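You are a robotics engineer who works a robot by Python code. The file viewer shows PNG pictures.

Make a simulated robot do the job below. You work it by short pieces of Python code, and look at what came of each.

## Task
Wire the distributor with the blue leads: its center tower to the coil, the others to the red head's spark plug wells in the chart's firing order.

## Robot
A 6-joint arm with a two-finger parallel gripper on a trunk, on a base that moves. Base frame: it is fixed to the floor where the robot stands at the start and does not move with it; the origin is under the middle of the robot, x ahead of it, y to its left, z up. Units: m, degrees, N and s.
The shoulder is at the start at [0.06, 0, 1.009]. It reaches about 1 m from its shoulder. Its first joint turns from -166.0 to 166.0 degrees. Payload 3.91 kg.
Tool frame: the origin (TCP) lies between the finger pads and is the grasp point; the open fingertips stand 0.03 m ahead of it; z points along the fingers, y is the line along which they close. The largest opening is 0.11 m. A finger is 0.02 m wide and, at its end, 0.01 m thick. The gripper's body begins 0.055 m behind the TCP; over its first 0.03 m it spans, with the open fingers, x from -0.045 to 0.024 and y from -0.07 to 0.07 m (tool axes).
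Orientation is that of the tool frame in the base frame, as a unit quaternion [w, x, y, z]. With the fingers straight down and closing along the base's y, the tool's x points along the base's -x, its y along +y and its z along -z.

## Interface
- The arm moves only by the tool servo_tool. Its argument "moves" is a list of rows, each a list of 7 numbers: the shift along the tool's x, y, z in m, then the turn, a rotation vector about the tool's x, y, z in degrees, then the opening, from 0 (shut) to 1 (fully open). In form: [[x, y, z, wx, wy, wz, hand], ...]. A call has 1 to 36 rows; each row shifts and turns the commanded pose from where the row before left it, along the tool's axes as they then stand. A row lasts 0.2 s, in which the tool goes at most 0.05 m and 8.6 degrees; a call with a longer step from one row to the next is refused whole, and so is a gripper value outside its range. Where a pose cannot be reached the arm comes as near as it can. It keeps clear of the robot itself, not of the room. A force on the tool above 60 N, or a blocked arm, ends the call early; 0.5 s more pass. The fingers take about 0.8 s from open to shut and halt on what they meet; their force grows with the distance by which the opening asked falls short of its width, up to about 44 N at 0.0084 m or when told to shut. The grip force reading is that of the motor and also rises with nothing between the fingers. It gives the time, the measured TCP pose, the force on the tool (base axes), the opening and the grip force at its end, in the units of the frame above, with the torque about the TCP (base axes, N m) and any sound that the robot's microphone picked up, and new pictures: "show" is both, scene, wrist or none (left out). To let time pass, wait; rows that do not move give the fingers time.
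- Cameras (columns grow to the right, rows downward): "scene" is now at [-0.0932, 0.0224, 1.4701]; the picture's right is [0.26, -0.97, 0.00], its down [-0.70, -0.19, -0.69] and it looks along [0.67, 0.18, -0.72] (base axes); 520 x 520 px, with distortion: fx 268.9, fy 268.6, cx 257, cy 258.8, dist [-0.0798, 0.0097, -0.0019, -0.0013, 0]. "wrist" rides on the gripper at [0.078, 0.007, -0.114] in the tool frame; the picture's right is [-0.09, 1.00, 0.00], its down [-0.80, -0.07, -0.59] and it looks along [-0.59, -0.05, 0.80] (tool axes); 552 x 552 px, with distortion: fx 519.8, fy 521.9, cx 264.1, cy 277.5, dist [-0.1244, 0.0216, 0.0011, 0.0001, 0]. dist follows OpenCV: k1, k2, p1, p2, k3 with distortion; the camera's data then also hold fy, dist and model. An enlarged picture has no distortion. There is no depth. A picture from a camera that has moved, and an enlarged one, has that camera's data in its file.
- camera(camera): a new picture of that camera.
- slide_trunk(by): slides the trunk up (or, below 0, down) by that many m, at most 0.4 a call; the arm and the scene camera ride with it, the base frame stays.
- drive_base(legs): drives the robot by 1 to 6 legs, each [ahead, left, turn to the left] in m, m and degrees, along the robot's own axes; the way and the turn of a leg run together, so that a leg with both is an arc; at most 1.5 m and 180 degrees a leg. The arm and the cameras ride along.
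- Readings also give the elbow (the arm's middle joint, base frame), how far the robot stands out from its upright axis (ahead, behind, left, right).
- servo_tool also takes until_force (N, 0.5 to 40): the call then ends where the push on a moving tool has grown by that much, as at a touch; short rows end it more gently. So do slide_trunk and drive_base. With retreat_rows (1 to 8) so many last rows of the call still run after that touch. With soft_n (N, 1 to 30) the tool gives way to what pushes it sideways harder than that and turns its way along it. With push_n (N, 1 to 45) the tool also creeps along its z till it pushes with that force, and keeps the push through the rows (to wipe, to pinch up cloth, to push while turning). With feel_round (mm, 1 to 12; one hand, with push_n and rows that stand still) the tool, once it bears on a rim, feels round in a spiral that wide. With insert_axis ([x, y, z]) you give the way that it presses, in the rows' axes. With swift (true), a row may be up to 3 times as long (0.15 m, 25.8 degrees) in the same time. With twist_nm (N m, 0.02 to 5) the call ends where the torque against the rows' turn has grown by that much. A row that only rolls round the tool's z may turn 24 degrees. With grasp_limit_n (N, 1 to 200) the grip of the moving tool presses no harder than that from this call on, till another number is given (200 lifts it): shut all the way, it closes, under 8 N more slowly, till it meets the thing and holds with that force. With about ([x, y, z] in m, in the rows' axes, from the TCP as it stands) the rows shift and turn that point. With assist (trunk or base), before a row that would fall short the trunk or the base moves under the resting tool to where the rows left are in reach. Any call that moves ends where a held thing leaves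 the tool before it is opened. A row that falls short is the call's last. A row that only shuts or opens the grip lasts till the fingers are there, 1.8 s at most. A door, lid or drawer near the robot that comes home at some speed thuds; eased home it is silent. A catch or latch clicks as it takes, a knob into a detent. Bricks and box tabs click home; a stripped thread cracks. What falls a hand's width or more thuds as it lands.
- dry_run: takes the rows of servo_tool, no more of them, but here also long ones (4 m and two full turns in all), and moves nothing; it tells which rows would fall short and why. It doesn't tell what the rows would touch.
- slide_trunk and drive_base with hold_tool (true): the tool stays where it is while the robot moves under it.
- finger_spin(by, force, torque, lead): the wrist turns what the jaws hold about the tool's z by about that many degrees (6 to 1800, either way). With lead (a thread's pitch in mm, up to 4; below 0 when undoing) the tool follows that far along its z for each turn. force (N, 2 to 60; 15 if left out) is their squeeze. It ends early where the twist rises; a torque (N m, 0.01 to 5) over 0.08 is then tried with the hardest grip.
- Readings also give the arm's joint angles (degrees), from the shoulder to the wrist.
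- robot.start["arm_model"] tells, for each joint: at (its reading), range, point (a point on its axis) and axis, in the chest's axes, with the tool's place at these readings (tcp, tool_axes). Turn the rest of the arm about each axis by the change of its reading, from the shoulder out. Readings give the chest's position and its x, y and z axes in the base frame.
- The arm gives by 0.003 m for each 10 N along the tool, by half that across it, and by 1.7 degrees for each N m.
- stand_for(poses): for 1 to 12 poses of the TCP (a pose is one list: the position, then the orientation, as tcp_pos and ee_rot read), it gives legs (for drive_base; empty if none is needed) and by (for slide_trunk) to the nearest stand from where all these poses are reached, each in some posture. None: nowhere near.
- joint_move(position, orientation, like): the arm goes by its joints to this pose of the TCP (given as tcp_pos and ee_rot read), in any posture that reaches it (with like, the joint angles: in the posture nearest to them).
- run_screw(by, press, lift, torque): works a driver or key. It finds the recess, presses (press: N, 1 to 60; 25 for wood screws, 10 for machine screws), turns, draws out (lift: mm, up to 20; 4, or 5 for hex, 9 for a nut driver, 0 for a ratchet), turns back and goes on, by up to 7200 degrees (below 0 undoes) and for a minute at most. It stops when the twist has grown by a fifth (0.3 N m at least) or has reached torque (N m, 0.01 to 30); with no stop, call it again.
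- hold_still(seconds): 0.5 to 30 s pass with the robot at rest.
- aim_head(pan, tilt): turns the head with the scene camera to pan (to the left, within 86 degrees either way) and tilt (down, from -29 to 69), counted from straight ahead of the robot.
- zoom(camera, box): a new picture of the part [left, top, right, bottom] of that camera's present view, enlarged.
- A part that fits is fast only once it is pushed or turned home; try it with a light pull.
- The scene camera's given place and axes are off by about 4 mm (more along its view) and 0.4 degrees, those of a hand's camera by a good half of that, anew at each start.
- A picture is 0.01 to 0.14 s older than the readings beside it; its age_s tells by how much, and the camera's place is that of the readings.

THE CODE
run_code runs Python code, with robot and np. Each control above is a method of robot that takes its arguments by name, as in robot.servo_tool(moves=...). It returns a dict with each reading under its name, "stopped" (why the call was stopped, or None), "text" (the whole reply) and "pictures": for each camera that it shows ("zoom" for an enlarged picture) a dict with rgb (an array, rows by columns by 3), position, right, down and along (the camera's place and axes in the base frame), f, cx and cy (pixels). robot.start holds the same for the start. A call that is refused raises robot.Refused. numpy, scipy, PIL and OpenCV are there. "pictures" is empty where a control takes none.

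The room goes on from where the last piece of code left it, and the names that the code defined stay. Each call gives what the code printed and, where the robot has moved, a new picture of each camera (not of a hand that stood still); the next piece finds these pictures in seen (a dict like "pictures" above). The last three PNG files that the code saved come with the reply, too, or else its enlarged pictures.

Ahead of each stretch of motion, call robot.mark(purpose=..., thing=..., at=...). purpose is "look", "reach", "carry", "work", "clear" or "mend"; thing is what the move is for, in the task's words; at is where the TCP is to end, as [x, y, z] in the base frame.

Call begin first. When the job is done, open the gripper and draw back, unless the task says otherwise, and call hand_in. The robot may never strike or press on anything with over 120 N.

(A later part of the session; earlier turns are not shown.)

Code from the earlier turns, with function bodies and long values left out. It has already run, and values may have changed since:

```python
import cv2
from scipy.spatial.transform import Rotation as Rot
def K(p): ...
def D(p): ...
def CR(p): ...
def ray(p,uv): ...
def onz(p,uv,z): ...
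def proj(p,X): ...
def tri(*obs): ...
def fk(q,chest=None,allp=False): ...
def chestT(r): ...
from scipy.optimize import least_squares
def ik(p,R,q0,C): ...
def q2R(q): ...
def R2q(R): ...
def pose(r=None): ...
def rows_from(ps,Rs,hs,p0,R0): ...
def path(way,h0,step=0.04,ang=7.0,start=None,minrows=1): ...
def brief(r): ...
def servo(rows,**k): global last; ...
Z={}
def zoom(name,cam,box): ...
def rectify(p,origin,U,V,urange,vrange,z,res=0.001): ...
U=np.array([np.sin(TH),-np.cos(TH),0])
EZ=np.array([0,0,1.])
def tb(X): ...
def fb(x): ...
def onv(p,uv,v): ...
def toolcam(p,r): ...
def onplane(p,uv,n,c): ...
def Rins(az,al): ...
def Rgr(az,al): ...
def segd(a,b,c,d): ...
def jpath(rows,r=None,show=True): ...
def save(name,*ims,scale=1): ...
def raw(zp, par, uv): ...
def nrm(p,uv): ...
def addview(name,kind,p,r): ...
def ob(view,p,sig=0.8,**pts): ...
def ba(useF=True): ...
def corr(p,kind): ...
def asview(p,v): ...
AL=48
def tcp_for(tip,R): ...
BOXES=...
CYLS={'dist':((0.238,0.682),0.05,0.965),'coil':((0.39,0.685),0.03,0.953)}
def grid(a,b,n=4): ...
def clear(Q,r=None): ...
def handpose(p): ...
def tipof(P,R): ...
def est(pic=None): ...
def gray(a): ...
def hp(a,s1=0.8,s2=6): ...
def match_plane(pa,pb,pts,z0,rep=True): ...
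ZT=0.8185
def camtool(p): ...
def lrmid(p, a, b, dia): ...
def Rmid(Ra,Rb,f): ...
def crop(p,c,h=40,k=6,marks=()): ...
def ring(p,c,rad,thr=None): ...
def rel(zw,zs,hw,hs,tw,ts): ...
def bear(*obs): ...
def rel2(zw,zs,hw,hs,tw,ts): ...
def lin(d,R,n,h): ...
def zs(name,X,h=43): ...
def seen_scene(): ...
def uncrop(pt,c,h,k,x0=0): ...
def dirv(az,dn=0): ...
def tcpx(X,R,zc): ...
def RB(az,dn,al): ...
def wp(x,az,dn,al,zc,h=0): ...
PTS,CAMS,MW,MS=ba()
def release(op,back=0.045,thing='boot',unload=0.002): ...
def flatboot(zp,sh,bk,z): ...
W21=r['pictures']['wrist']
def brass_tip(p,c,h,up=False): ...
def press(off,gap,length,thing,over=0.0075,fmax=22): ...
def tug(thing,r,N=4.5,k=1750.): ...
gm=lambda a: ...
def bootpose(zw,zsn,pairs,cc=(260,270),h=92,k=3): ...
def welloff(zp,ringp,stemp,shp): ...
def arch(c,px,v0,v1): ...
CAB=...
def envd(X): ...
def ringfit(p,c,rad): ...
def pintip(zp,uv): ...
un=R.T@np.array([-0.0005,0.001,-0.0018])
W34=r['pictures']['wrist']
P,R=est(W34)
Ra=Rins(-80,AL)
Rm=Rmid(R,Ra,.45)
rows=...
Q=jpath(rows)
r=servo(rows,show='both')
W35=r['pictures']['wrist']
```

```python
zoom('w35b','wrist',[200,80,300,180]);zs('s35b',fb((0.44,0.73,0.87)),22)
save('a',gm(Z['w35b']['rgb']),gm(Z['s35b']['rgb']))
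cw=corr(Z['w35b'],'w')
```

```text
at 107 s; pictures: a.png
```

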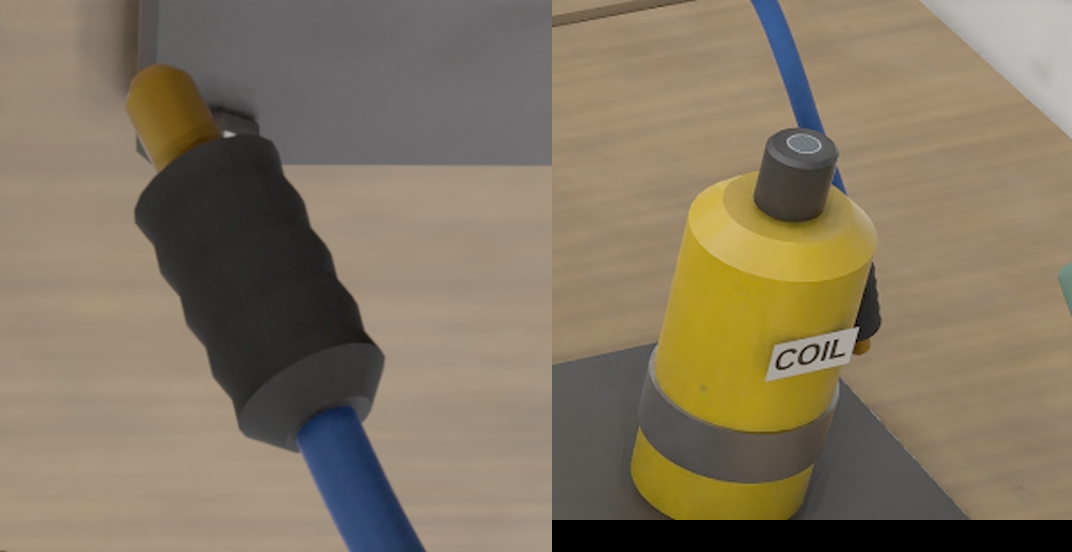

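```python
def rib(s0,s1,r,n=3,a=0.0004):
    s=np.linspace(s0,s1,2*n*2+1);return [(x,r-a+a*np.cos(2*np.pi*n*(x-s0)/(s1-s0))) for x in s]
PIN=np.array([(0,0),(0,0.002),(0.002,0.004),(0.0145,0.004)]+rib(0.0145,0.0403,0.0084)+[(0.045,0.005),(0.045,0)])
PLUG=np.array([(0,0),(0,0.0049),(0.002,0.0069),(0.0305,0.0069)]+rib(0.0305,0.0623,0.0113)+[(0.067,0.0055),(0.067,0)])
def outline(p,T,d,prof,n=48):
    e1=np.cross(d,[0.3,0.5,0.8]);e1/=np.linalg.norm(e1);e2=np.cross(d,e1);t=np.linspace(0,2*np.pi,n,endpoint=False);C=np.outer(np.cos(t),e1)+np.outer(np.sin(t),e2)
    rings=[proj(p,T-d*s+C*r) for s,r in prof];m=np.zeros(p['rgb'].shape[:2],np.uint8)
    for a,b in zip(rings[:-1],rings[1:]): cv2.fillConvexPoly(m,cv2.convexHull(np.round(np.vstack([a,b])*16).astype(np.int32)),255,cv2.LINE_8,4)
    return m
def sdf(prof,s,rho):
    A,Bp=prof[:-1],prof[1:];Pq=np.stack([s,rho],-1)[...,None,:];e=Bp-A;t=np.clip(((Pq-A)*e).sum(-1)/(e*e).sum(-1),0,1)
    dist=np.linalg.norm(Pq-A-t[...,None]*e,axis=-1).min(-1)
    ins=(s>0)&(s<prof[-1,0])&(rho<np.interp(s,prof[1:-1,0]+np.arange(len(prof)-2)*1e-9,prof[1:-1,1]));return np.where(ins,-dist,dist)
def raygap(o,dirs,T,d,prof):
    out=[];c=T-d*prof[-1,0]/2;t0=(c-o)@dirs.T
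    w=(o-T)-((o-T)@d)*d;dp=dirs-np.outer(dirs@d,d);tc_=-(dp@w)/(dp*dp).sum(1)
    ts=tc_[:,None]+np.linspace(-0.013,0.013,79)[None];X=o+dirs[:,None]*ts[...,None]-T
    s=-(X@d);rho=np.linalg.norm(X+s[...,None]*d,axis=-1);return sdf(prof,s,rho).min(1)
def edgepts(p,T,d,prof,w=8,step=6,thr=6):
    m=outline(p,T,d,prof);cs,_=cv2.findContours(m,cv2.RETR_EXTERNAL,cv2.CHAIN_APPROX_NONE);c=max(cs,key=len)[:,0].astype(float)
    im=cv2.GaussianBlur(gm(p['rgb']).astype(np.float32),(0,0),0.9);out=[]
    for i in range(0,len(c),step):
        tg=c[(i+4)%len(c)]-c[i-4];n=np.array([tg[1],-tg[0]]);n/=np.linalg.norm(n)+1e-9;s=np.arange(-w,w+.01,.25);xy=(c[i]+np.outer(s,n)).astype(np.float32)
        if xy.min()<1 or xy.max()>im.shape[0]-2: continue
        v=cv2.remap(im,xy[:,0:1],xy[:,1:2],cv2.INTER_LINEAR)[:,0];gr=np.linalg.norm(v[4:]-v[:-4],axis=1);k=gr.argmax()
        ends=v[[max(k-10,0),min(k+14,len(v)-1)]]
        bad=any((e[2]>e[0]*1.25+8) or (e[1]>e[0]*1.12+6) for e in ends)   # lead or finger
        if gr[k]>thr and not bad and 0<k<len(gr)-1: out.append(xy[k+2])
    return np.array(out)
def fitboot(views,T,az,dn,prof,extra=None,ws=(16,8,4),tag='a'):
    x=np.r_[T,az,dn];
    for w in ws:
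        data=[]
        for p,sig in views:
            pts=edgepts(p,x[:3],dirv(x[3],x[4]),prof,w=max(2.5,w*p['f']/np.linalg.norm(x[:3]-p['position'])/8000),step=max(2,int(p['f']/np.linalg.norm(x[:3]-p['position'])/1200)))
            data.append((p,pts,np.array([ray(p,q)[1] for q in pts]),sig))
        def f(y):
            T=y[:3];d=dirv(y[3],y[4]);r=[]
            for i,(p,pts,dirs,sig) in enumerate(data):
                off=y[5+3*(i-1):8+3*(i-1)] if i else np.zeros(3)
                r.append(raygap(np.array(p['position'])+off,dirs,T,d,prof)/sig)
            r.append(y[5:]/0.0012)
            if extra: r.append(extra(T,d))
            return np.concatenate(r)
        y0=np.r_[x,np.zeros(3*(len(views)-1))]
        s=least_squares(f,y0,loss='cauchy',f_scale=1.5*max(1,w/4),x_scale=np.r_[.001,.001,.001,2,2,np.full(len(y0)-5,.001)],diff_step=None,jac='3-point');x=s.x[:5]
    ims=[]
    for i,(p,pts,dirs,sig) in enumerate(data):
        off=s.x[5+3*(i-1):8+3*(i-1)] if i else np.zeros(3)
        a=gm(p['rgb']).copy();cs,_=cv2.findContours(outline(p,x[:3]-off,dirv(x[3],x[4]),prof),cv2.RETR_EXTERNAL,cv2.CHAIN_APPROX_NONE);cv2.drawContours(a,cs,-1,(0,255,0),1)
        for q in pts: a[int(round(q[1])),int(round(q[0]))]=(255,0,0)
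        ims.append(a)
    if tag: save(tag,*ims)
    print('tip',tb(x[:3]),'az %.1f down %.1f'%(x[3],x[4]),'median res',np.median(np.abs(s.fun)).round(2),'n',[len(d_[1]) for d_ in data],'offs',s.x[5:])
    return x[:3],x[3],x[4]
cw=corr(Z['w35b'],'w');cs=corr(Z['s35b'],'s')
sh=lrmid(cw,(136,215),(278,148),0.0167);bk=lrmid(cw,(241,430),(384,356),0.0168);tp,e=tri((cw,(148,82)),(cs,(309,349)))
print(tb(sh),tb(bk),tb(tp),e)
d=(sh-bk)/np.linalg.norm(sh-bk);db=tb(d);az0,dn0=np.degrees(np.arctan2(db[1],db[0])),-np.degrees(np.arcsin(db[2]));print(az0,dn0,np.linalg.norm(sh-bk))
T35,az,dn=fitboot([(cw,0.0001)],sh+d*0.0145,az0,dn0,PIN)
a=gm(cs['rgb']).copy();cn,_=cv2.findContours(outline(cs,T35,dirv(az,dn),PIN),cv2.RETR_EXTERNAL,cv2.CHAIN_APPROX_NONE);cv2.drawContours(a,cn,-1,(0,255,0),1);save('b',a)
```

```text
[0.4511 0.717  0.8518] [0.4412 0.7155 0.8769] [0.457  0.713  0.8419] [0.0006, 0.0006]
8.189114496927766 68.18996267106137 0.026970881815005426
tip [0.4568 0.7158 0.8403] az 10.4 down 67.6 median res 1.12 n [111] offs []
at 107 s; pictures: a.png, b.png
```

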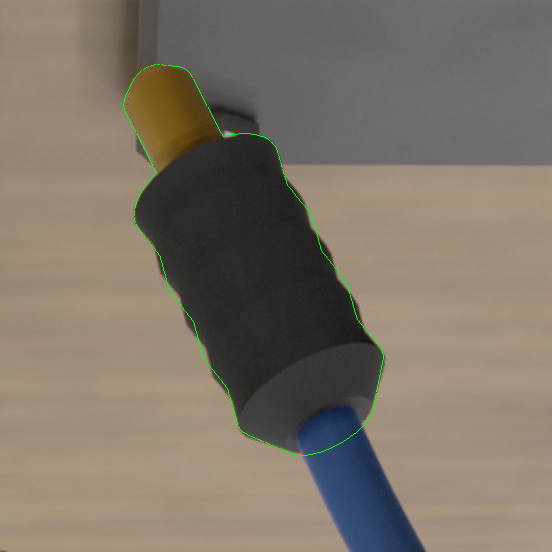

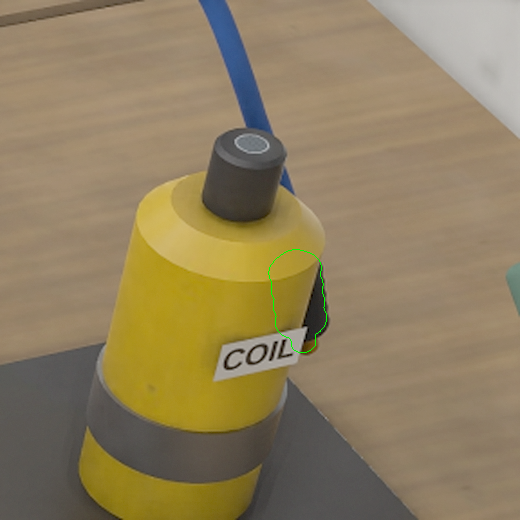

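```python
def Rfree(d,haz,al):
    h=dirv(haz);f=-(h-(h@d)*d);f/=np.linalg.norm(f);a=np.radians(al);z=f*np.cos(a)+d*np.sin(a);x=-f*np.sin(a)+d*np.cos(a);return np.array([x,np.cross(z,x),z]).T
CYLS['coil']=((0.389,0.685),0.029,0.938);CYLS['coiltop']=((0.389,0.685),0.012,0.956);BOXES['plate']=((-0.265,0.607,ZT),(0.46,0.757,0.827))
def fingers(w): return np.vstack([np.vstack([grid((-0.01,s*w/2,0.003),(0.01,s*(w/2+0.011),0.03),4),grid((-0.01,s*w/2,-0.055),(0.01,s*(w/2+0.016),0.003),5)]) for s in(1,-1)])
def fclear(P,R,w):
    o=envd(fingers(w)@R.T+P);print('   fingers',[(k,round(float(v.min()),4)) for k,v in sorted(o.items(),key=lambda t:t[1].min())[:3]])
T=(T35+tp)/2;d=dirv(9.5,67.8);X=T-d*0.025
P,R=est(W35)
for haz in(-70,-60,-50,-40):
    Rg=Rfree(d,haz,AL);Pg=tcpx(X,Rg,0.028);print(haz)
    Q=jpath(path([(Pg-Rg[:,2]*0.04,Rg,.3),(Pg,Rg,.3)],.32,start=(P,R)));clear(Q);fclear(Pg,Rg,0.033)
```

```text
tip by cam [0.4533 0.6015 0.9496] by reading [0.4531 0.6022 0.9496] rot diff [ 0.07 -0.16  0.04]
-70
rows 5 Jmin [-40.  49.  52.  34.  31. -84.   0.] Jmax [-32.7   61.3   60.83  40.72  44.5  -75.47   0.  ] end [-40.  61.  52.  34.  31. -82.   0.] max step [2. 5. 5. 2. 5. 3. 0.]
clearance [('body', 'coil', 0.0), ('body', 'coiltop', 0.012), ('flange', 'coil', 0.033), ('flange', 'coiltop', 0.041), ('body', 'plate', 0.057)]
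   fingers [('coil', 0.0), ('coiltop', 0.011), ('plate', 0.0198)]
-60
rows 6 Jmin [-39.  49.  47.  33.  40. -89.   0.] Jmax [-31.72  62.95  59.4   40.61  47.97 -75.79   0.  ] end [-39.  63.  47.  33.  40. -88.   0.] max step [2. 4. 4. 2. 2. 4. 0.]
clearance [('body', 'coil', 0.006), ('body', 'coiltop', 0.017), ('flange', 'coil', 0.039), ('flange', 'coiltop', 0.046), ('body', 'plate', 0.062)]
   fingers [('coil', 0.0), ('coiltop', 0.0153), ('plate', 0.0206)]
-50
rows 7 Jmin [-38.  50.  41.  31.  50. -94.   0.] Jmax [-31.    65.21  58.36  40.7   51.71 -76.19   0.  ] end [-38.  65.  41.  31.  50. -93.   0.] max step [1. 4. 3. 2. 1. 4. 0.]
clearance [('body', 'coil', 0.011), ('body', 'coiltop', 0.022), ('flange', 'coil', 0.045), ('flange', 'coiltop', 0.051), ('body', 'plate', 0.068)]
   fingers [('coil', 0.0021), ('coiltop', 0.0191), ('plate', 0.0216)]
-40
rows 8 Jmin [-38.  50.  33.  29.  52. -98.   0.] Jmax [-30.54  68.19  57.4   40.7   62.74 -76.34   0.  ] end [-38.  68.  33.  29.  61. -97.   0.] max step [1. 4. 4. 2. 2. 4. 0.]
clearance [('body', 'coil', 0.017), ('body', 'coiltop', 0.027), ('flange', 'coil', 0.05), ('flange', 'coiltop', 0.056), ('body', 'plate', 0.075)]
   fingers [('coil', 0.0069), ('plate', 0.0229), ('coiltop', 0.0239)]
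at 107 s; pictures: none, as the robot has not moved
```

```python
HZ=-38;Rg=Rfree(d,HZ,AL);Pg=tcpx(X,Rg,0.028);Pp=Pg-Rg[:,2]*0.038
Rm=Rmid(R,Rg,.65)
rows=path([(Pp+(P-Pp)*0.35+U*0.008,Rm,.29),(Pp,Rg,.28)],.32,step=0.025,ang=7,start=(P,R));Q=jpath(rows);clear(Q)
r=servo(rows,show='both');W36=r['pictures']['wrist'];S36=r['pictures']['scene'];est(W36)
uv=proj(corr(W36,'w'),X+d*0.004);print(uv);zoom('w36','wrist',[int(uv[0]-80),int(uv[1]-80),int(uv[0]+80),int(uv[1]+80)])
T36,az,dn=fitboot([(corr(Z['w36'],'w'),0.0001)],T,9.5,67.8,PIN,ws=(24,12,6,4))
zs('s36',fb((0.42,0.70,0.92)))
```

```text
rows 7 Jmin [-36.  51.  34.  29.  52. -99.   0.] Jmax [-30.69  65.26  57.13  40.9   64.96 -76.67   0.  ] end [-36.  65.  34.  29.  65. -99.   0.] max step [1. 3. 4. 2. 2. 4. 0.]
clearance [('body', 'coil', 0.047), ('body', 'coiltop', 0.054), ('flange', 'coil', 0.085), ('flange', 'coiltop', 0.087), ('body', 'plate', 0.11)]
t 109.0 stopped: None | tcp [0.8216, -0.0588, 0.9196] q [0.268, -0.655, 0.705, 0.049] F [0.7, 0.1, 0.8] M [0.0, -0.03, 0.03] w 0.0303 g 0.1 
   J [-36.5, 65.7, 0.0, 33.1, 28.8, 65.7, -98.2] chest [0.0012, -0.0013, 1.0094]
   >> joints allow a turn about the tool's z of: [270.0, -70.0]
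tip by cam [0.4552 0.6975 0.893 ] by reading [0.4555 0.6966 0.8941] rot diff [ 0.08 -0.17 -0.03]
[265.6269 150.5926]
tip [0.4563 0.7162 0.8383] az 8.3 down 68.0 median res 0.93 n [119] offs []
at 109 s; pictures: scene, wrist, a.png
```

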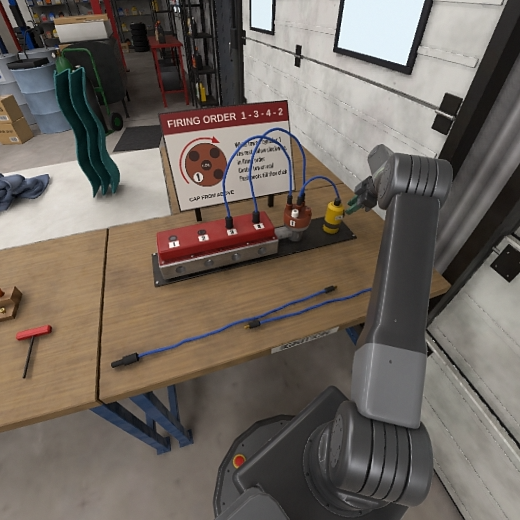

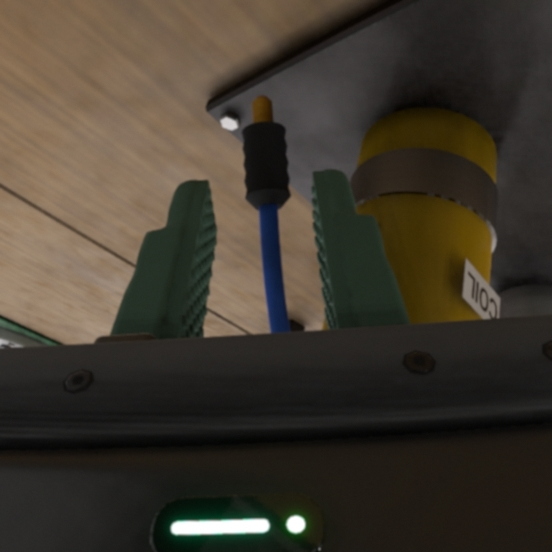

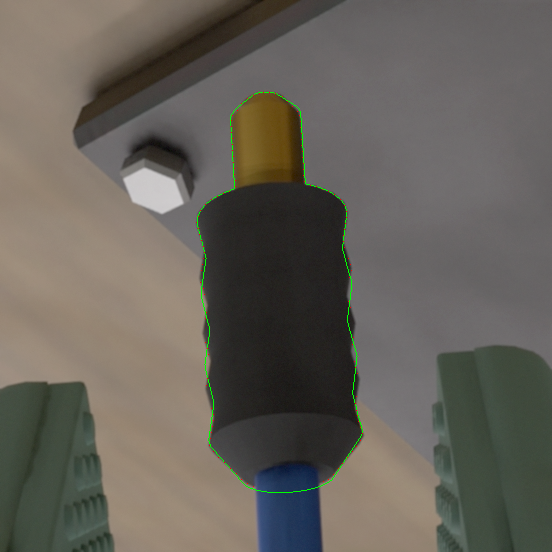

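```python
T,az,dn=fitboot([(corr(Z['w36'],'w'),0.0001),(corr(Z['w35b'],'w'),0.0001)],T36,az,dn,PIN,ws=(16,8,4),tag=None)
T=(T+T36)/2;d=dirv(az,dn);X=T-d*0.0262
P,R=est(W36);Rg=Rfree(d,HZ,AL);Pg=tcpx(X,Rg,0.028);print(R.T@(Pg-P),Rot.from_matrix(R.T@Rg).as_rotvec(degrees=True));fclear(Pg,Rg,0.03)
rows=path([(Pg,Rg,.27)],.28,step=0.014,start=(P,R))
r=servo(rows+[[0,0,0,0,0,0,.27],[0,0,0,0,0,0,0]],show='both');W37=r['pictures']['wrist'];est(W37)
zoom('w37','wrist',[172,120,352,300]);zs('s37',fb((0.42,0.70,0.92)))
```

```text
tip [0.4562 0.7163 0.8383] az 9.1 down 68.2 median res 0.88 n [120, 22] offs [ 0.0011  0.0007 -0.0011]
tip by cam [0.4552 0.6975 0.893 ] by reading [0.4555 0.6966 0.8941] rot diff [ 0.08 -0.17 -0.03]
[-0.001   0.0006  0.0379] [-0.0604 -0.1518 -0.203 ]
   fingers [('coil', 0.0078), ('plate', 0.0222), ('coiltop', 0.0248)]
t 110.8 stopped: None | tcp [0.833, -0.0426, 0.8884] q [0.27, -0.658, 0.701, 0.048] F [-0.2, 0.5, 0.2] M [0.03, 0.0, -0.01] w 0.0151 g 43.8 
   J [-37.8, 69.2, 0.0, 30.9, 29.1, 63.9, -98.4] chest [0.0013, -0.0013, 1.0094]
   >> mean force: [-0.03, 0.04, 0.05]
   >> joints allow a turn about the tool's z of: [270.0, -70.0]
tip by cam [0.4466 0.716  0.8618] by reading [0.4471 0.7146 0.8629] rot diff [ 0.19 -0.1  -0.12]
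at 111 s; pictures: scene, wrist, 162_zoom.png, 163_zoom.png
```

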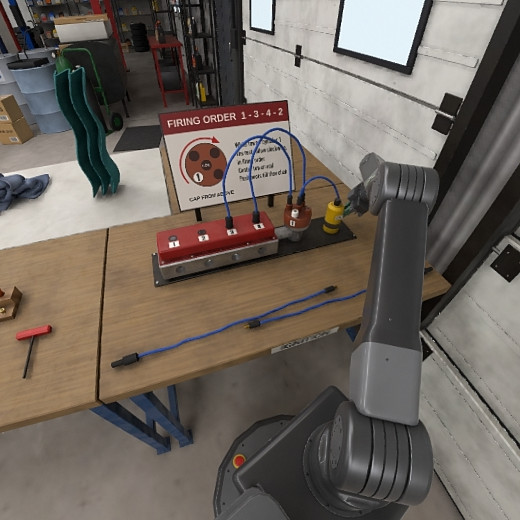

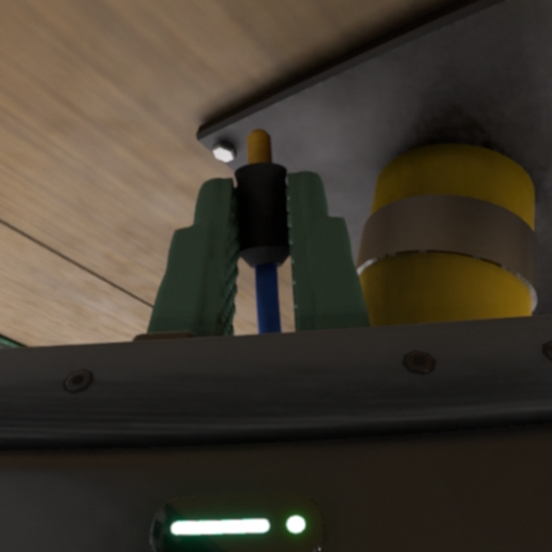

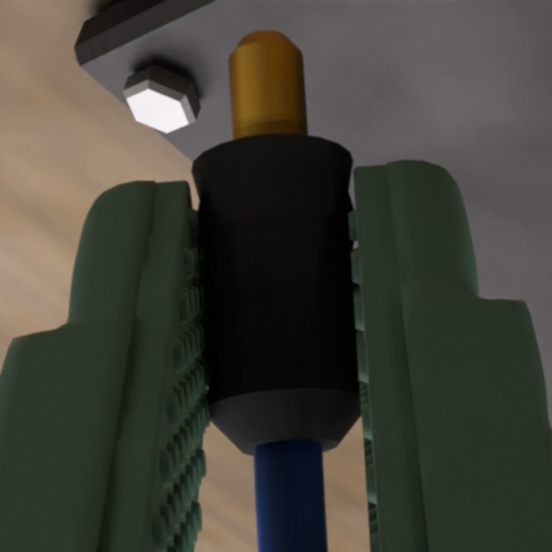

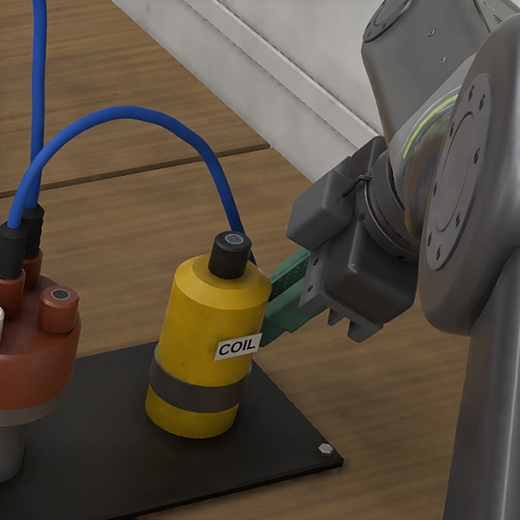

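```python
P,R=est(W37);P=(P+pose()[0])/2
co=PTS['coil'];Ri=Rins(-50,AL)
way=[(tcp_for(fb((0.452,0.706,0.93)),Rmid(R,Ri,.35)),Rmid(R,Ri,.35),0),(tcp_for(fb((0.432,0.695,0.998)),Rmid(R,Ri,.8)),Rmid(R,Ri,.8),0),(tcp_for(co+U*0.008+EZ*0.054,Ri),Ri,0),(tcp_for(co+EZ*0.046,Ri),Ri,0)]
rows=path(way,0,step=0.022,start=(P,R));Q=jpath(rows);clear(Q)
pp,RR=P.copy(),R.copy();m=9
for w in rows:
    pp=pp+RR@np.array(w[:3]);RR=RR@Rot.from_rotvec(w[3:6],degrees=True).as_matrix();o=envd(np.vstack([fingers(.016),[0.016,0,0.048]])@RR.T+pp);m=min(m,o['coil'].min(),o['coiltop'].min())
print('finger/pin to coil',m)
robot.mark(purpose='carry',thing='free boot of the coil lead, to the coil',at=[float(x) for x in tcp_for(co+EZ*0.011,Ri)])
r=servo(rows,show='both');W38=r['pictures']['wrist'];S38=r['pictures']['scene'];est(W38)
zoom('w38','wrist',[152,0,372,220]);zs('s38',co+EZ*0.02)
```

```text
tip by cam [0.4466 0.716  0.8618] by reading [0.4471 0.7146 0.8629] rot diff [ 0.19 -0.1  -0.12]
rows 9 Jmin [-37.  57.  24.  30.  67. -96.   0.] Jmax [-34.44  68.37  34.96  41.3   81.63 -79.91   0.  ] end [-36.  57.  35.  41.  78. -80.   0.] max step [1. 3. 5. 2. 3. 3. 0.]
clearance [('body', 'coil', 0.031), ('body', 'coiltop', 0.043), ('flange', 'coil', 0.073), ('flange', 'coiltop', 0.075), ('body', 'plate', 0.099)]
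finger/pin to coil 0.016754329120470483
t 113.1 stopped: None | tcp [0.7801, -0.0139, 1.0239] q [0.292, -0.535, 0.766, 0.206] F [0.3, -1.0, 0.5] M [0.01, 0.01, 0.0] w 0.0151 g 43.9 
   J [-35.8, 57.3, 0.0, 34.8, 41.2, 78.1, -79.9] chest [0.0011, -0.0013, 1.0094]
   >> joints allow a turn about the tool's z of: [250.0, -90.0]
tip by cam [0.389  0.6859 1.0003] by reading [0.3892 0.6839 1.0016] rot diff [-0.17  0.    0.1 ]
at 113 s; pictures: scene, wrist, 166_zoom.png, 167_zoom.png
```

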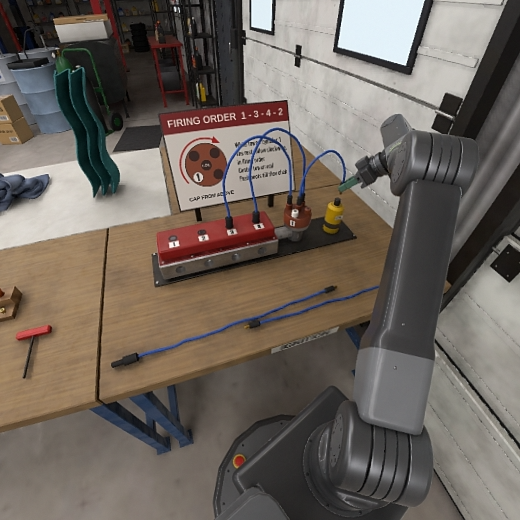

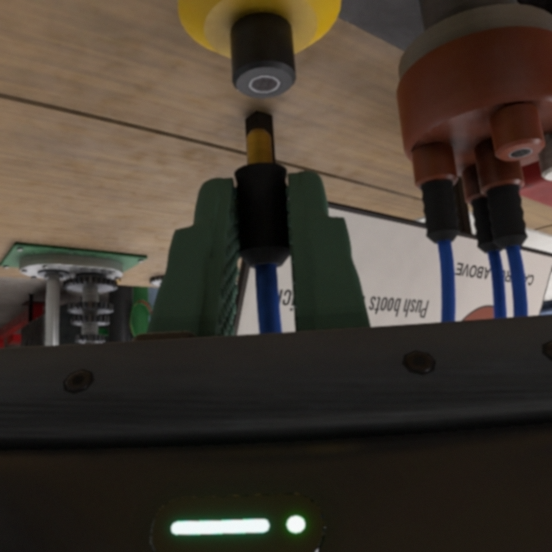

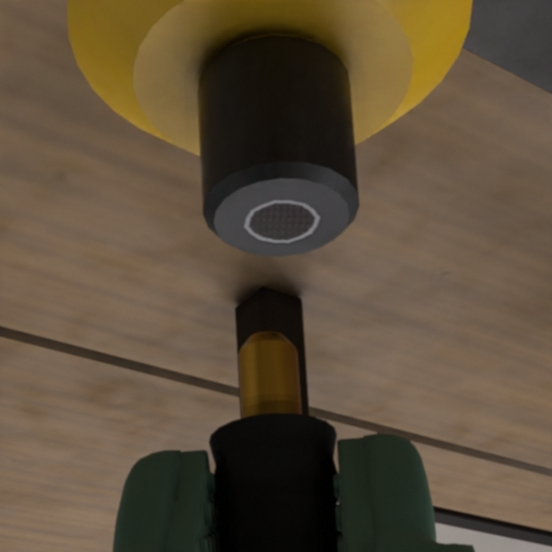

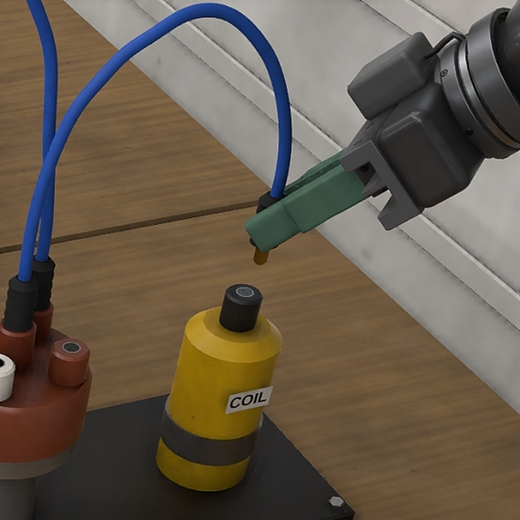

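```python
hw,e=ring(Z['w38'],(282,221),(35,20));print(e)
hs,e=ring(Z['s38'],(245,292),(8,4.5));print(e)
xs,ys=brass_tip(Z['s38'],(260,258),12);k=(ys>ys.max()-8)&(ys<ys.max()-3);print(xs[k].mean(),ys[k].mean(),ys.max())
tw=(267.5,338);ts=(258.8,262.5)
save('a',gm(crop(Z['s38'],(255,275),45,6,[hs,ts])),gm(crop(Z['w38'],(270,290),135,2,[hw,tw])))
H,T=rel(Z['w38'],Z['s38'],hw,hs,tw,ts);H2,T2=rel2(Z['w38'],Z['s38'],hw,hs,tw,ts)
```

```text
((281.3930969238281, 221.0158233642578), (39.61565399169922, 69.55949401855469), 86.15286254882812)
((244.47885131835938, 291.6038513183594), (8.232245445251465, 16.246841430664062), 98.70849609375)
259.88235294117646 258.47058823529414 264
hole [0.3875 0.6831 0.9575] [0.0008, 0.0008] tip [0.3918 0.6823 0.9769] [0.0006, 0.0006] hole-tip (bench) [-0.0043  0.0008 -0.0194] tip in tool [0.019  0.0002 0.0444]
bearings: hole [0.3879 0.6831 0.9585] [0.9585 0.9566] tip [0.3921 0.6824 0.9776] [0.9776 0.9761] hole-tip [-0.0042  0.0008 -0.019 ] gap by scene 0.0196 tip in tool [ 0.0186 -0.      0.0438]
at 113 s; pictures: a.png
```

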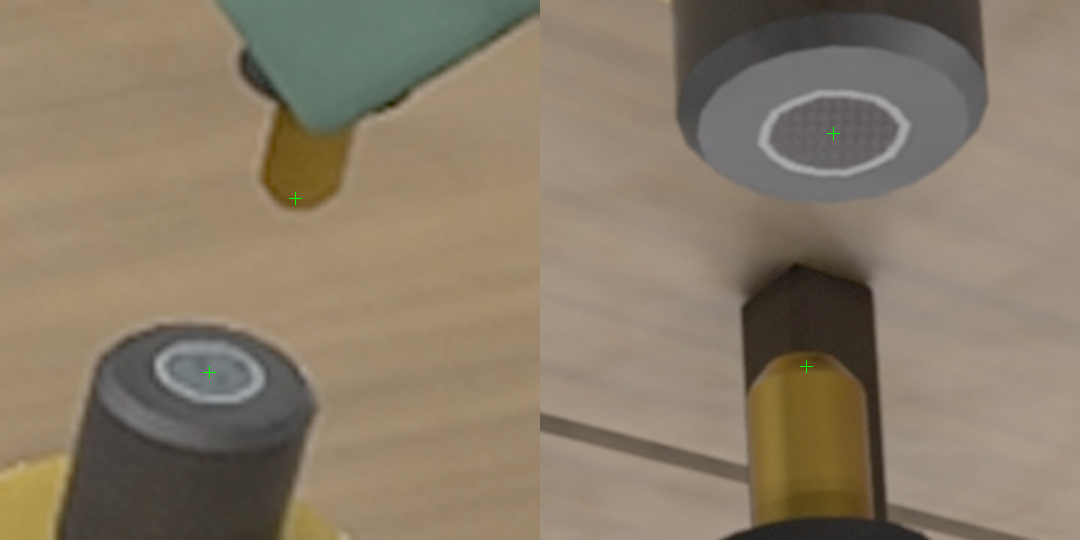

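```python
r=press((-0.0045,0.0011),0.0192,0.0145,"the coil lead's boot into the coil",over=0.0085)
if 'snap' in r['text']: r=tug('the boot in the coil',r,N=4.5,k=1750.)
zoom('w39','wrist',[152,60,372,280]);zs('s39',co+EZ*0.02);zoom('s39b','scene',[100,230,400,400])
```

```text
t 117.0 stopped: None | tcp [0.7777, -0.01, 0.9879] q [0.299, -0.535, 0.763, 0.207] F [-1.6, -1.9, 15.5] M [0.29, -0.03, -0.01] w 0.0151 g 44.6 
   J [-35.9, 58.9, 0.0, 37.5, 42.5, 74.6, -83.0] chest [-0.0006, -0.0009, 1.0091]
   >> joints allow a turn about the tool's z of: [250.0, -90.0]
   >> heard: snap
tip by cam [0.3863 0.6857 0.966 ] by reading [0.3845 0.6841 0.9658] rot diff [ 0.03 -0.11 -0.13]
t 118.7 stopped: None | tcp [0.779, -0.0107, 0.9888] q [0.291, -0.536, 0.766, 0.203] F [-0.3, -3.5, -6.4] M [-0.19, 0.08, 0.01] w 0.0151 g 44.0 
   J [-36.2, 58.5, 0.0, 37.7, 41.5, 74.7, -82.3] chest [0.003, -0.0016, 1.0095]
   >> mean force: [-0.74, -3.0, -6.29]
   >> joints allow a turn about the tool's z of: [250.0, -90.0]
tip by cam [0.385  0.6857 0.9666] by reading [0.386  0.6846 0.9664] rot diff [ 0.05  0.05 -0.13]
at 119 s; pictures: scene, wrist, 171_zoom.png, 172_zoom.png, 173_zoom.png
```

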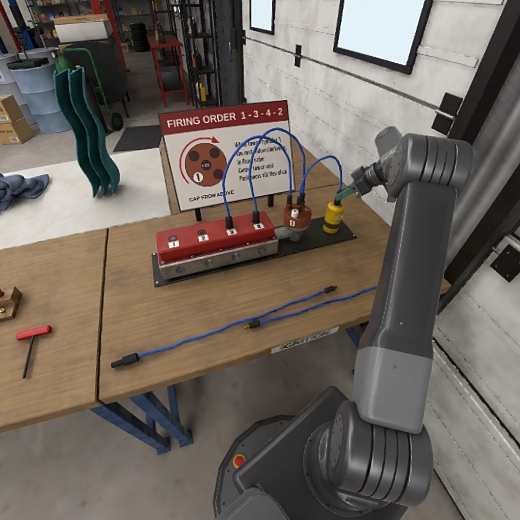

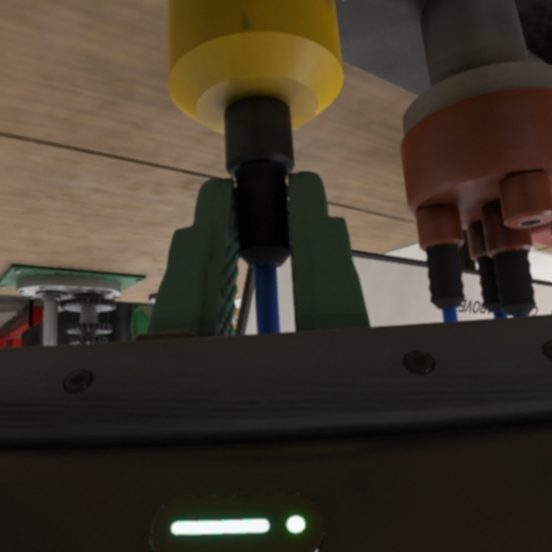

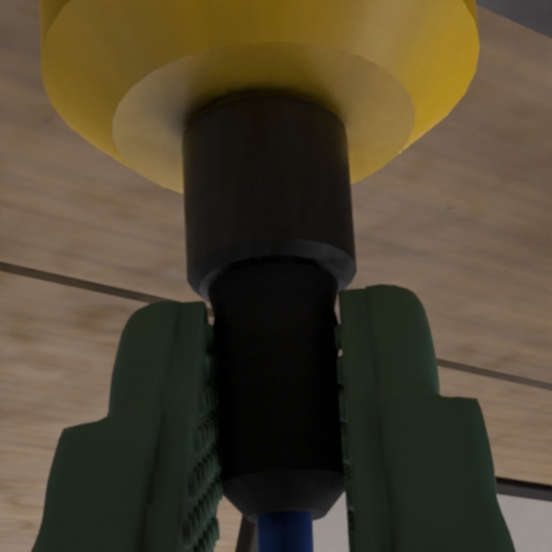

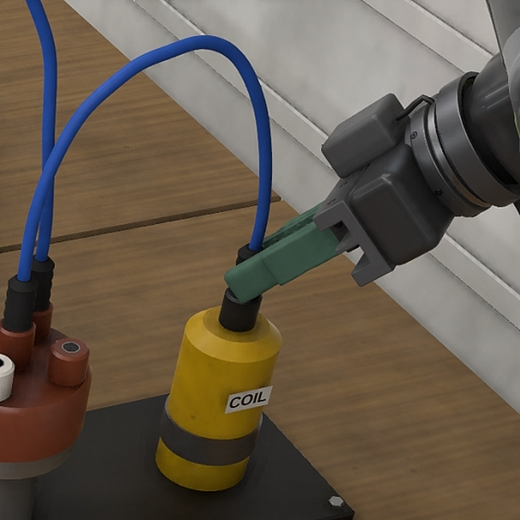

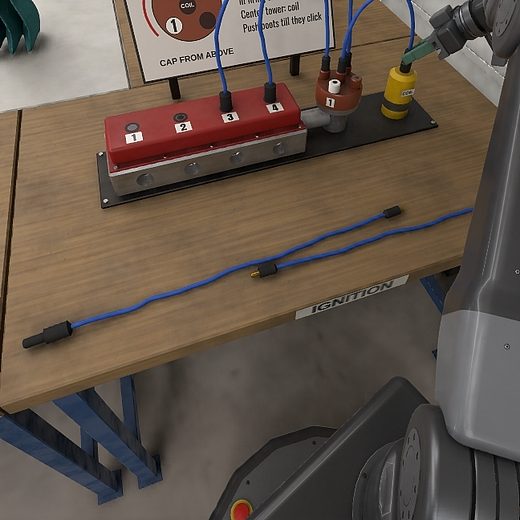

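```python
S_,az=flatboot(W21,((449,132),(501,123)),((465,208),(518,198)),0.8268)
CAB['ac']=arch(corr(Z['s39'],'s'),[(22,280),(30,210),(55,150),(100,90),(150,55),(205,40),(243,65),(262,120),(265,190),(255,248)],0.6822,0.684)
r=release(0.24,thing='boot in the coil',unload=0.003);P,R=est(r['pictures']['wrist'])
Rg=Rgr(az,AL);hov=tcp_for(S_-dirv(az)*0.014+EZ*0.059,Rg)
Rm=Rmid(R,Rg,.5)
rows=path([(tcp_for(fb((0.37,0.53,1.0)),Rm),Rm,.28),(hov,Rg,.28)],.24,step=0.04,ang=8,start=(P,R));Q=jpath(rows);clear(Q)
robot.mark(purpose='reach',thing='pin boot of the lead for cylinder 2',at=[float(x) for x in tcp_for(S_-dirv(az)*0.0105,Rg)])
r=servo(rows,show='both');W40=r['pictures']['wrist'];est(W40)
zoom('w40','wrist',[172,150,352,330])
T,az,dn=fitboot([(corr(Z['w40'],'w'),0.0001)],S_+dirv(az)*0.0145,az,0,PIN,ws=(24,12,6,4),extra=lambda T,d:[(T[2]-0.8268)/0.0003,d[2]/0.003])
```

```text
shoulder [0.2547 0.4286 0.8268] dia 0.0181 0.0178 len 0.0264 az 4.0
length 0.3301679174741376 top [0.3179 0.6832 1.1184]
t 120.4 stopped: None | tcp [0.7678, -0.0376, 1.0226] q [0.294, -0.536, 0.764, 0.205] F [0.5, -0.1, -1.0] M [0.02, 0.0, 0.02] w 0.026 g 0.0 
   J [-33.7, 56.1, 0.0, 37.2, 41.6, 78.4, -82.3] chest [0.001, -0.0005, 1.0092]
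   >> joints allow a turn about the tool's z of: [250.0, -90.0]
tip by cam [0.4034 0.6629 1.0008] by reading [0.4036 0.6615 1.0003] rot diff [-0.08 -0.04 -0.26]
rows 13 Jmin [-71.  31.  41. -74.  45. -92.   0.] Jmax [-34.82  53.27 117.    35.09  77.65 -29.64   0.  ] end [-71.  40. 117. -74.  51. -30.   0.] max step [ 5.  5.  8. 13.  4. 13.  0.]
clearance [('body', 'ac', 0.08), ('body', 'table', 0.108), ('flange', 'ac', 0.113), ('body', 'dist', 0.117), ('body', 'head', 0.132)]
t 124.0 stopped: None | tcp [0.48, 0.0217, 0.9042] q [0.186, 0.807, -0.427, 0.362] F [-0.3, 0.2, 0.5] M [0.01, -0.01, 0.0] w 0.0303 g 0.1 
   J [-71.3, 40.5, 0.0, 116.8, -74.1, 50.5, -29.3] chest [0.0008, 0.0008, 1.0083]
   >> joints allow a turn about the tool's z of: [200.0, -140.0]
tip by cam [0.2417 0.4295 0.8843] by reading [0.2434 0.4285 0.8841] rot diff [ 0.13 -0.03 -0.12]
tip [0.2683 0.4292 0.8259] az 4.1 down 1.3 median res 0.82 n [114] offs []
at 124 s; pictures: scene, wrist, a.png
```

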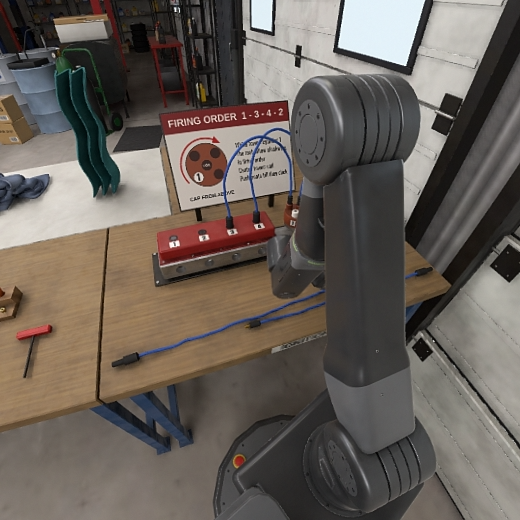

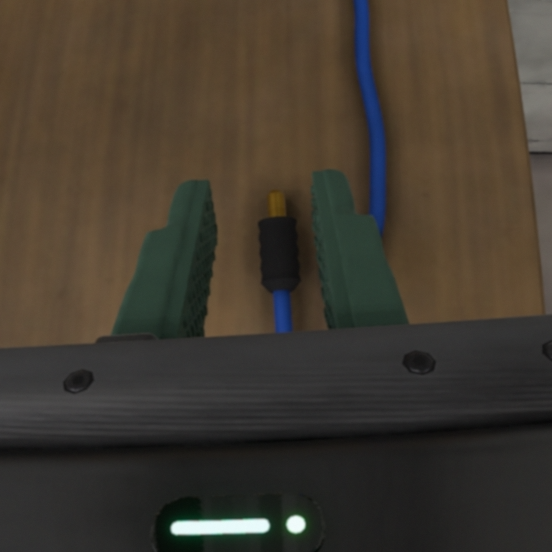

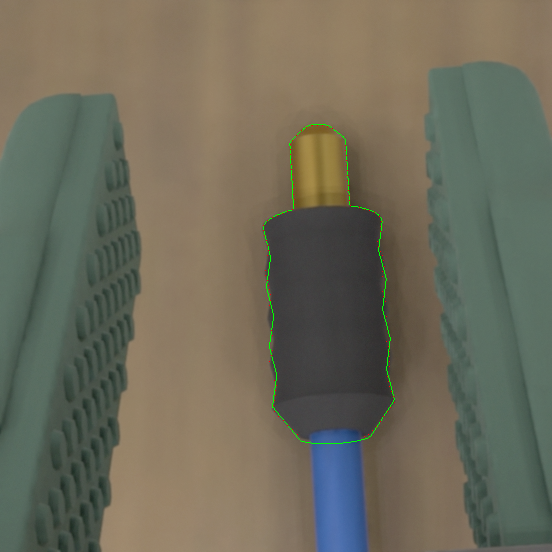

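```python
P,R=est(W40);Rg=Rgr(az,AL);g=T-dirv(az)*0.025;g[2]=0.8273
rows=path([(tcp_for(g+EZ*0.02,Rg),Rg,.27),(tcp_for(g,Rg),Rg,.27)],.28,step=0.02,start=(P,R));Q=jpath(rows);clear(Q)
r=servo(rows+[[0,0,0,0,0,0,.27],[0,0,0,0,0,0,0]],show='both');W41=r['pictures']['wrist'];P,R=est(W41)
zoom('w41','wrist',[172,120,352,300])
t2=PTS['t2'];P=(P+pose()[0])/2
for a_ in(-70,-80):
    Ri=Rins(a_,AL);h=dirv(a_)
    way=[(tcp_for(fb((0.242,0.44,0.89)),Rmid(R,Ri,.1)),Rmid(R,Ri,.1),0),(tcp_for(fb((0.265,0.555,1.01)),Rmid(R,Ri,.7)),Rmid(R,Ri,.7),0),(tcp_for(t2+h*0.02+EZ*0.055,Ri),Ri,0),(tcp_for(t2+EZ*0.044,Ri),Ri,0)]
    Q=jpath(path(way+[(tcp_for(t2+EZ*0.01,Ri),Ri,0)],0,step=0.028,start=(P,R)));clear(Q)
```

```text
tip by cam [0.2417 0.4295 0.8843] by reading [0.2434 0.4285 0.8841] rot diff [ 0.13 -0.03 -0.12]
rows 3 Jmin [-71.  43. 117. -82.  48. -26.   0.] Jmax [-69.72  48.75 117.28 -77.01  49.57 -18.82   0.  ] end [-70.  49. 117. -82.  48. -19.   0.] max step [0. 3. 0. 3. 1. 4. 0.]
clearance [('body', 'table', 0.05), ('flange', 'table', 0.075), ('fore', 'table', 0.105), ('wrist', 'table', 0.105), ('body', 'plate', 0.122)]
t 125.8 stopped: None | tcp [0.4776, 0.0214, 0.8479] q [0.193, 0.807, -0.429, 0.357] F [1.0, 1.7, 2.6] M [0.03, -0.06, 0.03] w 0.0146 g 44.1 
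   J [-70.0, 48.6, 0.0, 117.0, -81.3, 48.5, -19.5] chest [0.0009, 0.001, 1.0083]
   >> mean force: [1.02, 0.42, 2.29]
   >> joints allow a turn about the tool's z of: [190.0, -150.0]
tip by cam [0.2421 0.4276 0.827 ] by reading [0.2425 0.4257 0.8278] rot diff [-0.07 -0.1   0.04]
rows 19 Jmin [-70.  28.  68. -73.  44. -67.   0.] Jmax [-46.25  43.41 115.68  41.48  52.   -26.15   0.  ] end [-47.  42.  69.  41.  44. -67.   0.] max step [2. 4. 4. 9. 3. 6. 0.]
clearance [('body', 'ac', 0.038), ('body', 'dist', 0.077), ('flange', 'ac', 0.077), ('body', 'a4', 0.08), ('body', 'table', 0.084)]
rows 20 Jmin [-70.  28.  72. -74.  34. -55.   0.] Jmax [-49.32  43.53 115.7   36.73  48.6  -25.5    0.  ] end [-50.  40.  73.  37.  34. -55.   0.] max step [2. 4. 4. 8. 3. 6. 0.]
clearance [('body', 'ac', 0.052), ('body', 'dist', 0.075), ('body', 'a4', 0.079), ('flange', 'ac', 0.082), ('body', 'table', 0.083)]
at 126 s; pictures: scene, wrist, 180_zoom.png
```

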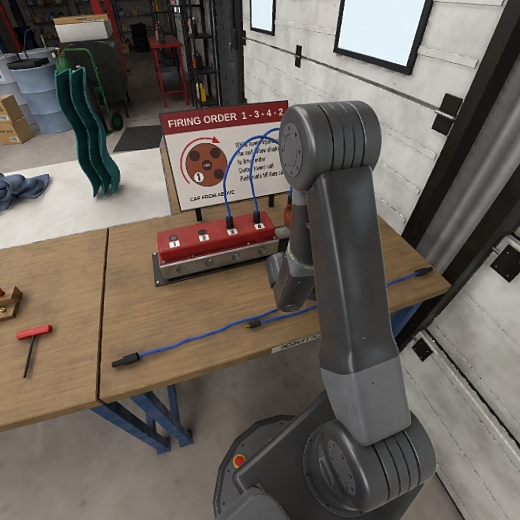

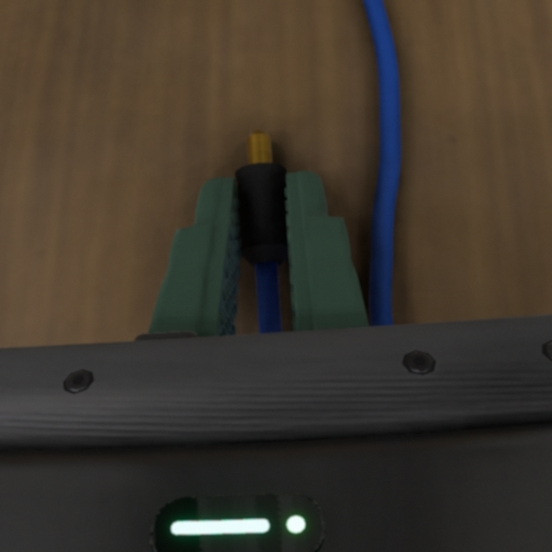

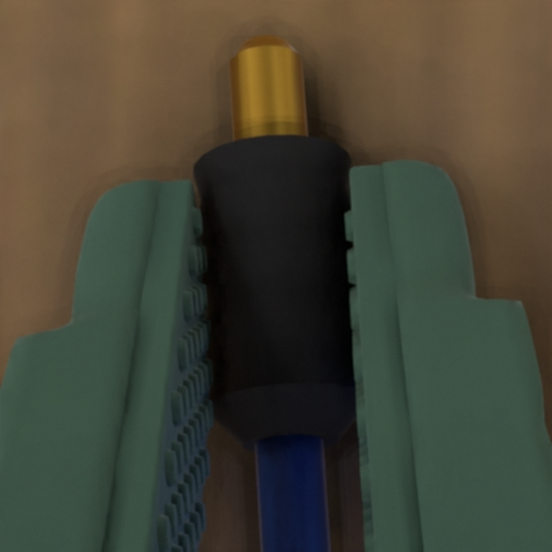

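```python
Ri=Rins(-76,AL);h=dirv(-76)
way=[(tcp_for(fb((0.242,0.44,0.89)),Rmid(R,Ri,.1)),Rmid(R,Ri,.1),0),(tcp_for(fb((0.265,0.555,1.01)),Rmid(R,Ri,.7)),Rmid(R,Ri,.7),0),(tcp_for(t2+h*0.02+EZ*0.055,Ri),Ri,0),(tcp_for(t2+EZ*0.044,Ri),Ri,0)]
rows=path(way,0,step=0.028,start=(P,R))
robot.mark(purpose='carry',thing='pin boot of the lead for cylinder 2, to the front-right tower',at=[float(x) for x in tcp_for(t2+EZ*0.011,Ri)])
r=servo(rows,show='both');W42=r['pictures']['wrist'];S42=r['pictures']['scene'];est(W42)
zoom('w42','wrist',[152,0,372,220]);zs('s42',t2+EZ*0.02)
```

```text
t 130.6 stopped: None | tcp [0.6848, 0.0879, 1.0253] q [0.333, -0.35, 0.865, 0.137] F [0.4, 0.1, -0.3] M [-0.08, -0.02, -0.01] w 0.0146 g 44.3 
   J [-49.1, 38.0, 0.0, 70.8, 36.6, 40.8, -56.9] chest [0.0015, 0.0015, 1.0083]
   >> joints allow a turn about the tool's z of: [230.0, -110.0]
tip by cam [0.2625 0.6574 1.0044] by reading [0.2613 0.6565 1.0031] rot diff [-0.11 -0.03 -0.1 ]
at 131 s; pictures: scene, wrist, 183_zoom.png, 184_zoom.png
```

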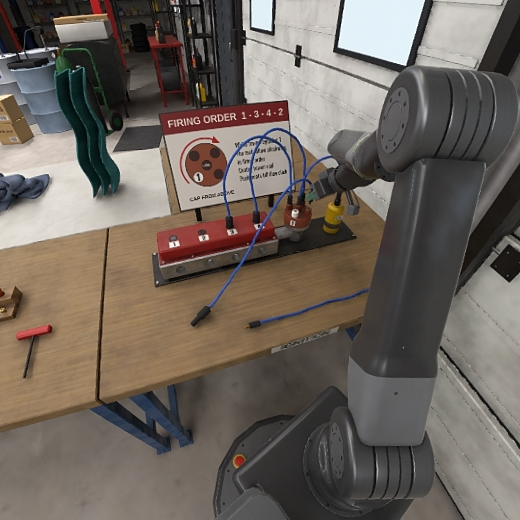

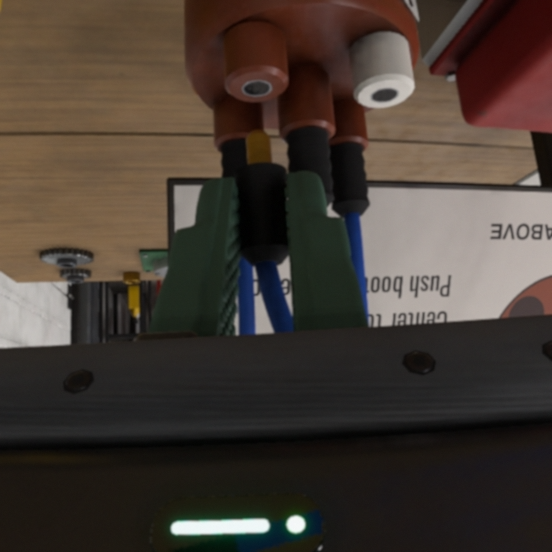

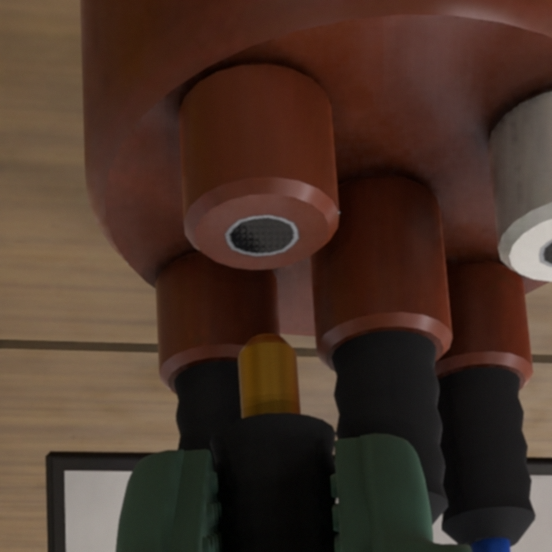

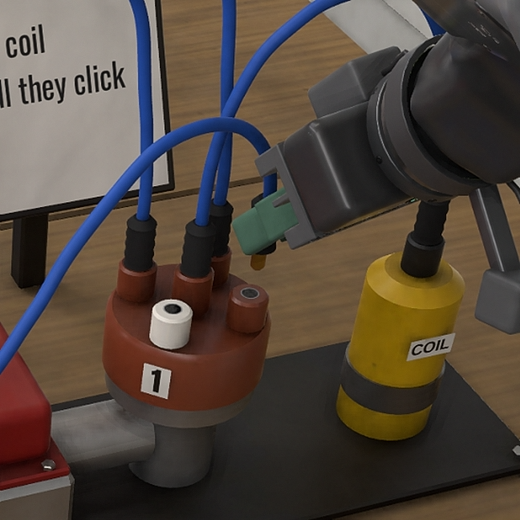

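```python
hw,e=ring(Z['w42'],(263,235),(35,19));print(e)
hs,e=ring(Z['s42'],(250,293),(8,5));print(e)
xs,ys=brass_tip(Z['s42'],(258,262),12);k=(ys>ys.max()-8)&(ys<ys.max()-3);print(xs[k].mean(),ys[k].mean(),ys.max())
tw=(266.5,340.5);ts=(257.3,267.2)
save('a',gm(crop(Z['s42'],(255,275),45,6,[hs,ts])),gm(crop(Z['w42'],(270,290),135,2,[hw,tw])))
H,T=rel(Z['w42'],Z['s42'],hw,hs,tw,ts);H2,T2=rel2(Z['w42'],Z['s42'],hw,hs,tw,ts)
```

```text
((261.5441589355469, 235.23362731933594), (37.92981719970703, 68.7591323852539), 86.6097183227539)
((249.4556884765625, 292.7425842285156), (10.26879596710205, 17.420522689819336), 96.93885803222656)
257.1320754716981 263.47169811320754 269
hole [0.2615 0.6592 0.9616] [0.0008, 0.0008] tip [0.2622 0.6567 0.9794] [0.0005, 0.0005] hole-tip (bench) [-0.0008  0.0024 -0.0178] tip in tool [ 0.0172 -0.0002  0.0479]
bearings: hole [0.2617 0.6593 0.9625] [0.9625 0.9604] tip [0.2624 0.6569 0.9798] [0.9798 0.9786] hole-tip [-0.0007  0.0024 -0.0173] gap by scene 0.0182 tip in tool [ 0.0168 -0.0004  0.0477]
at 131 s; pictures: a.png
```

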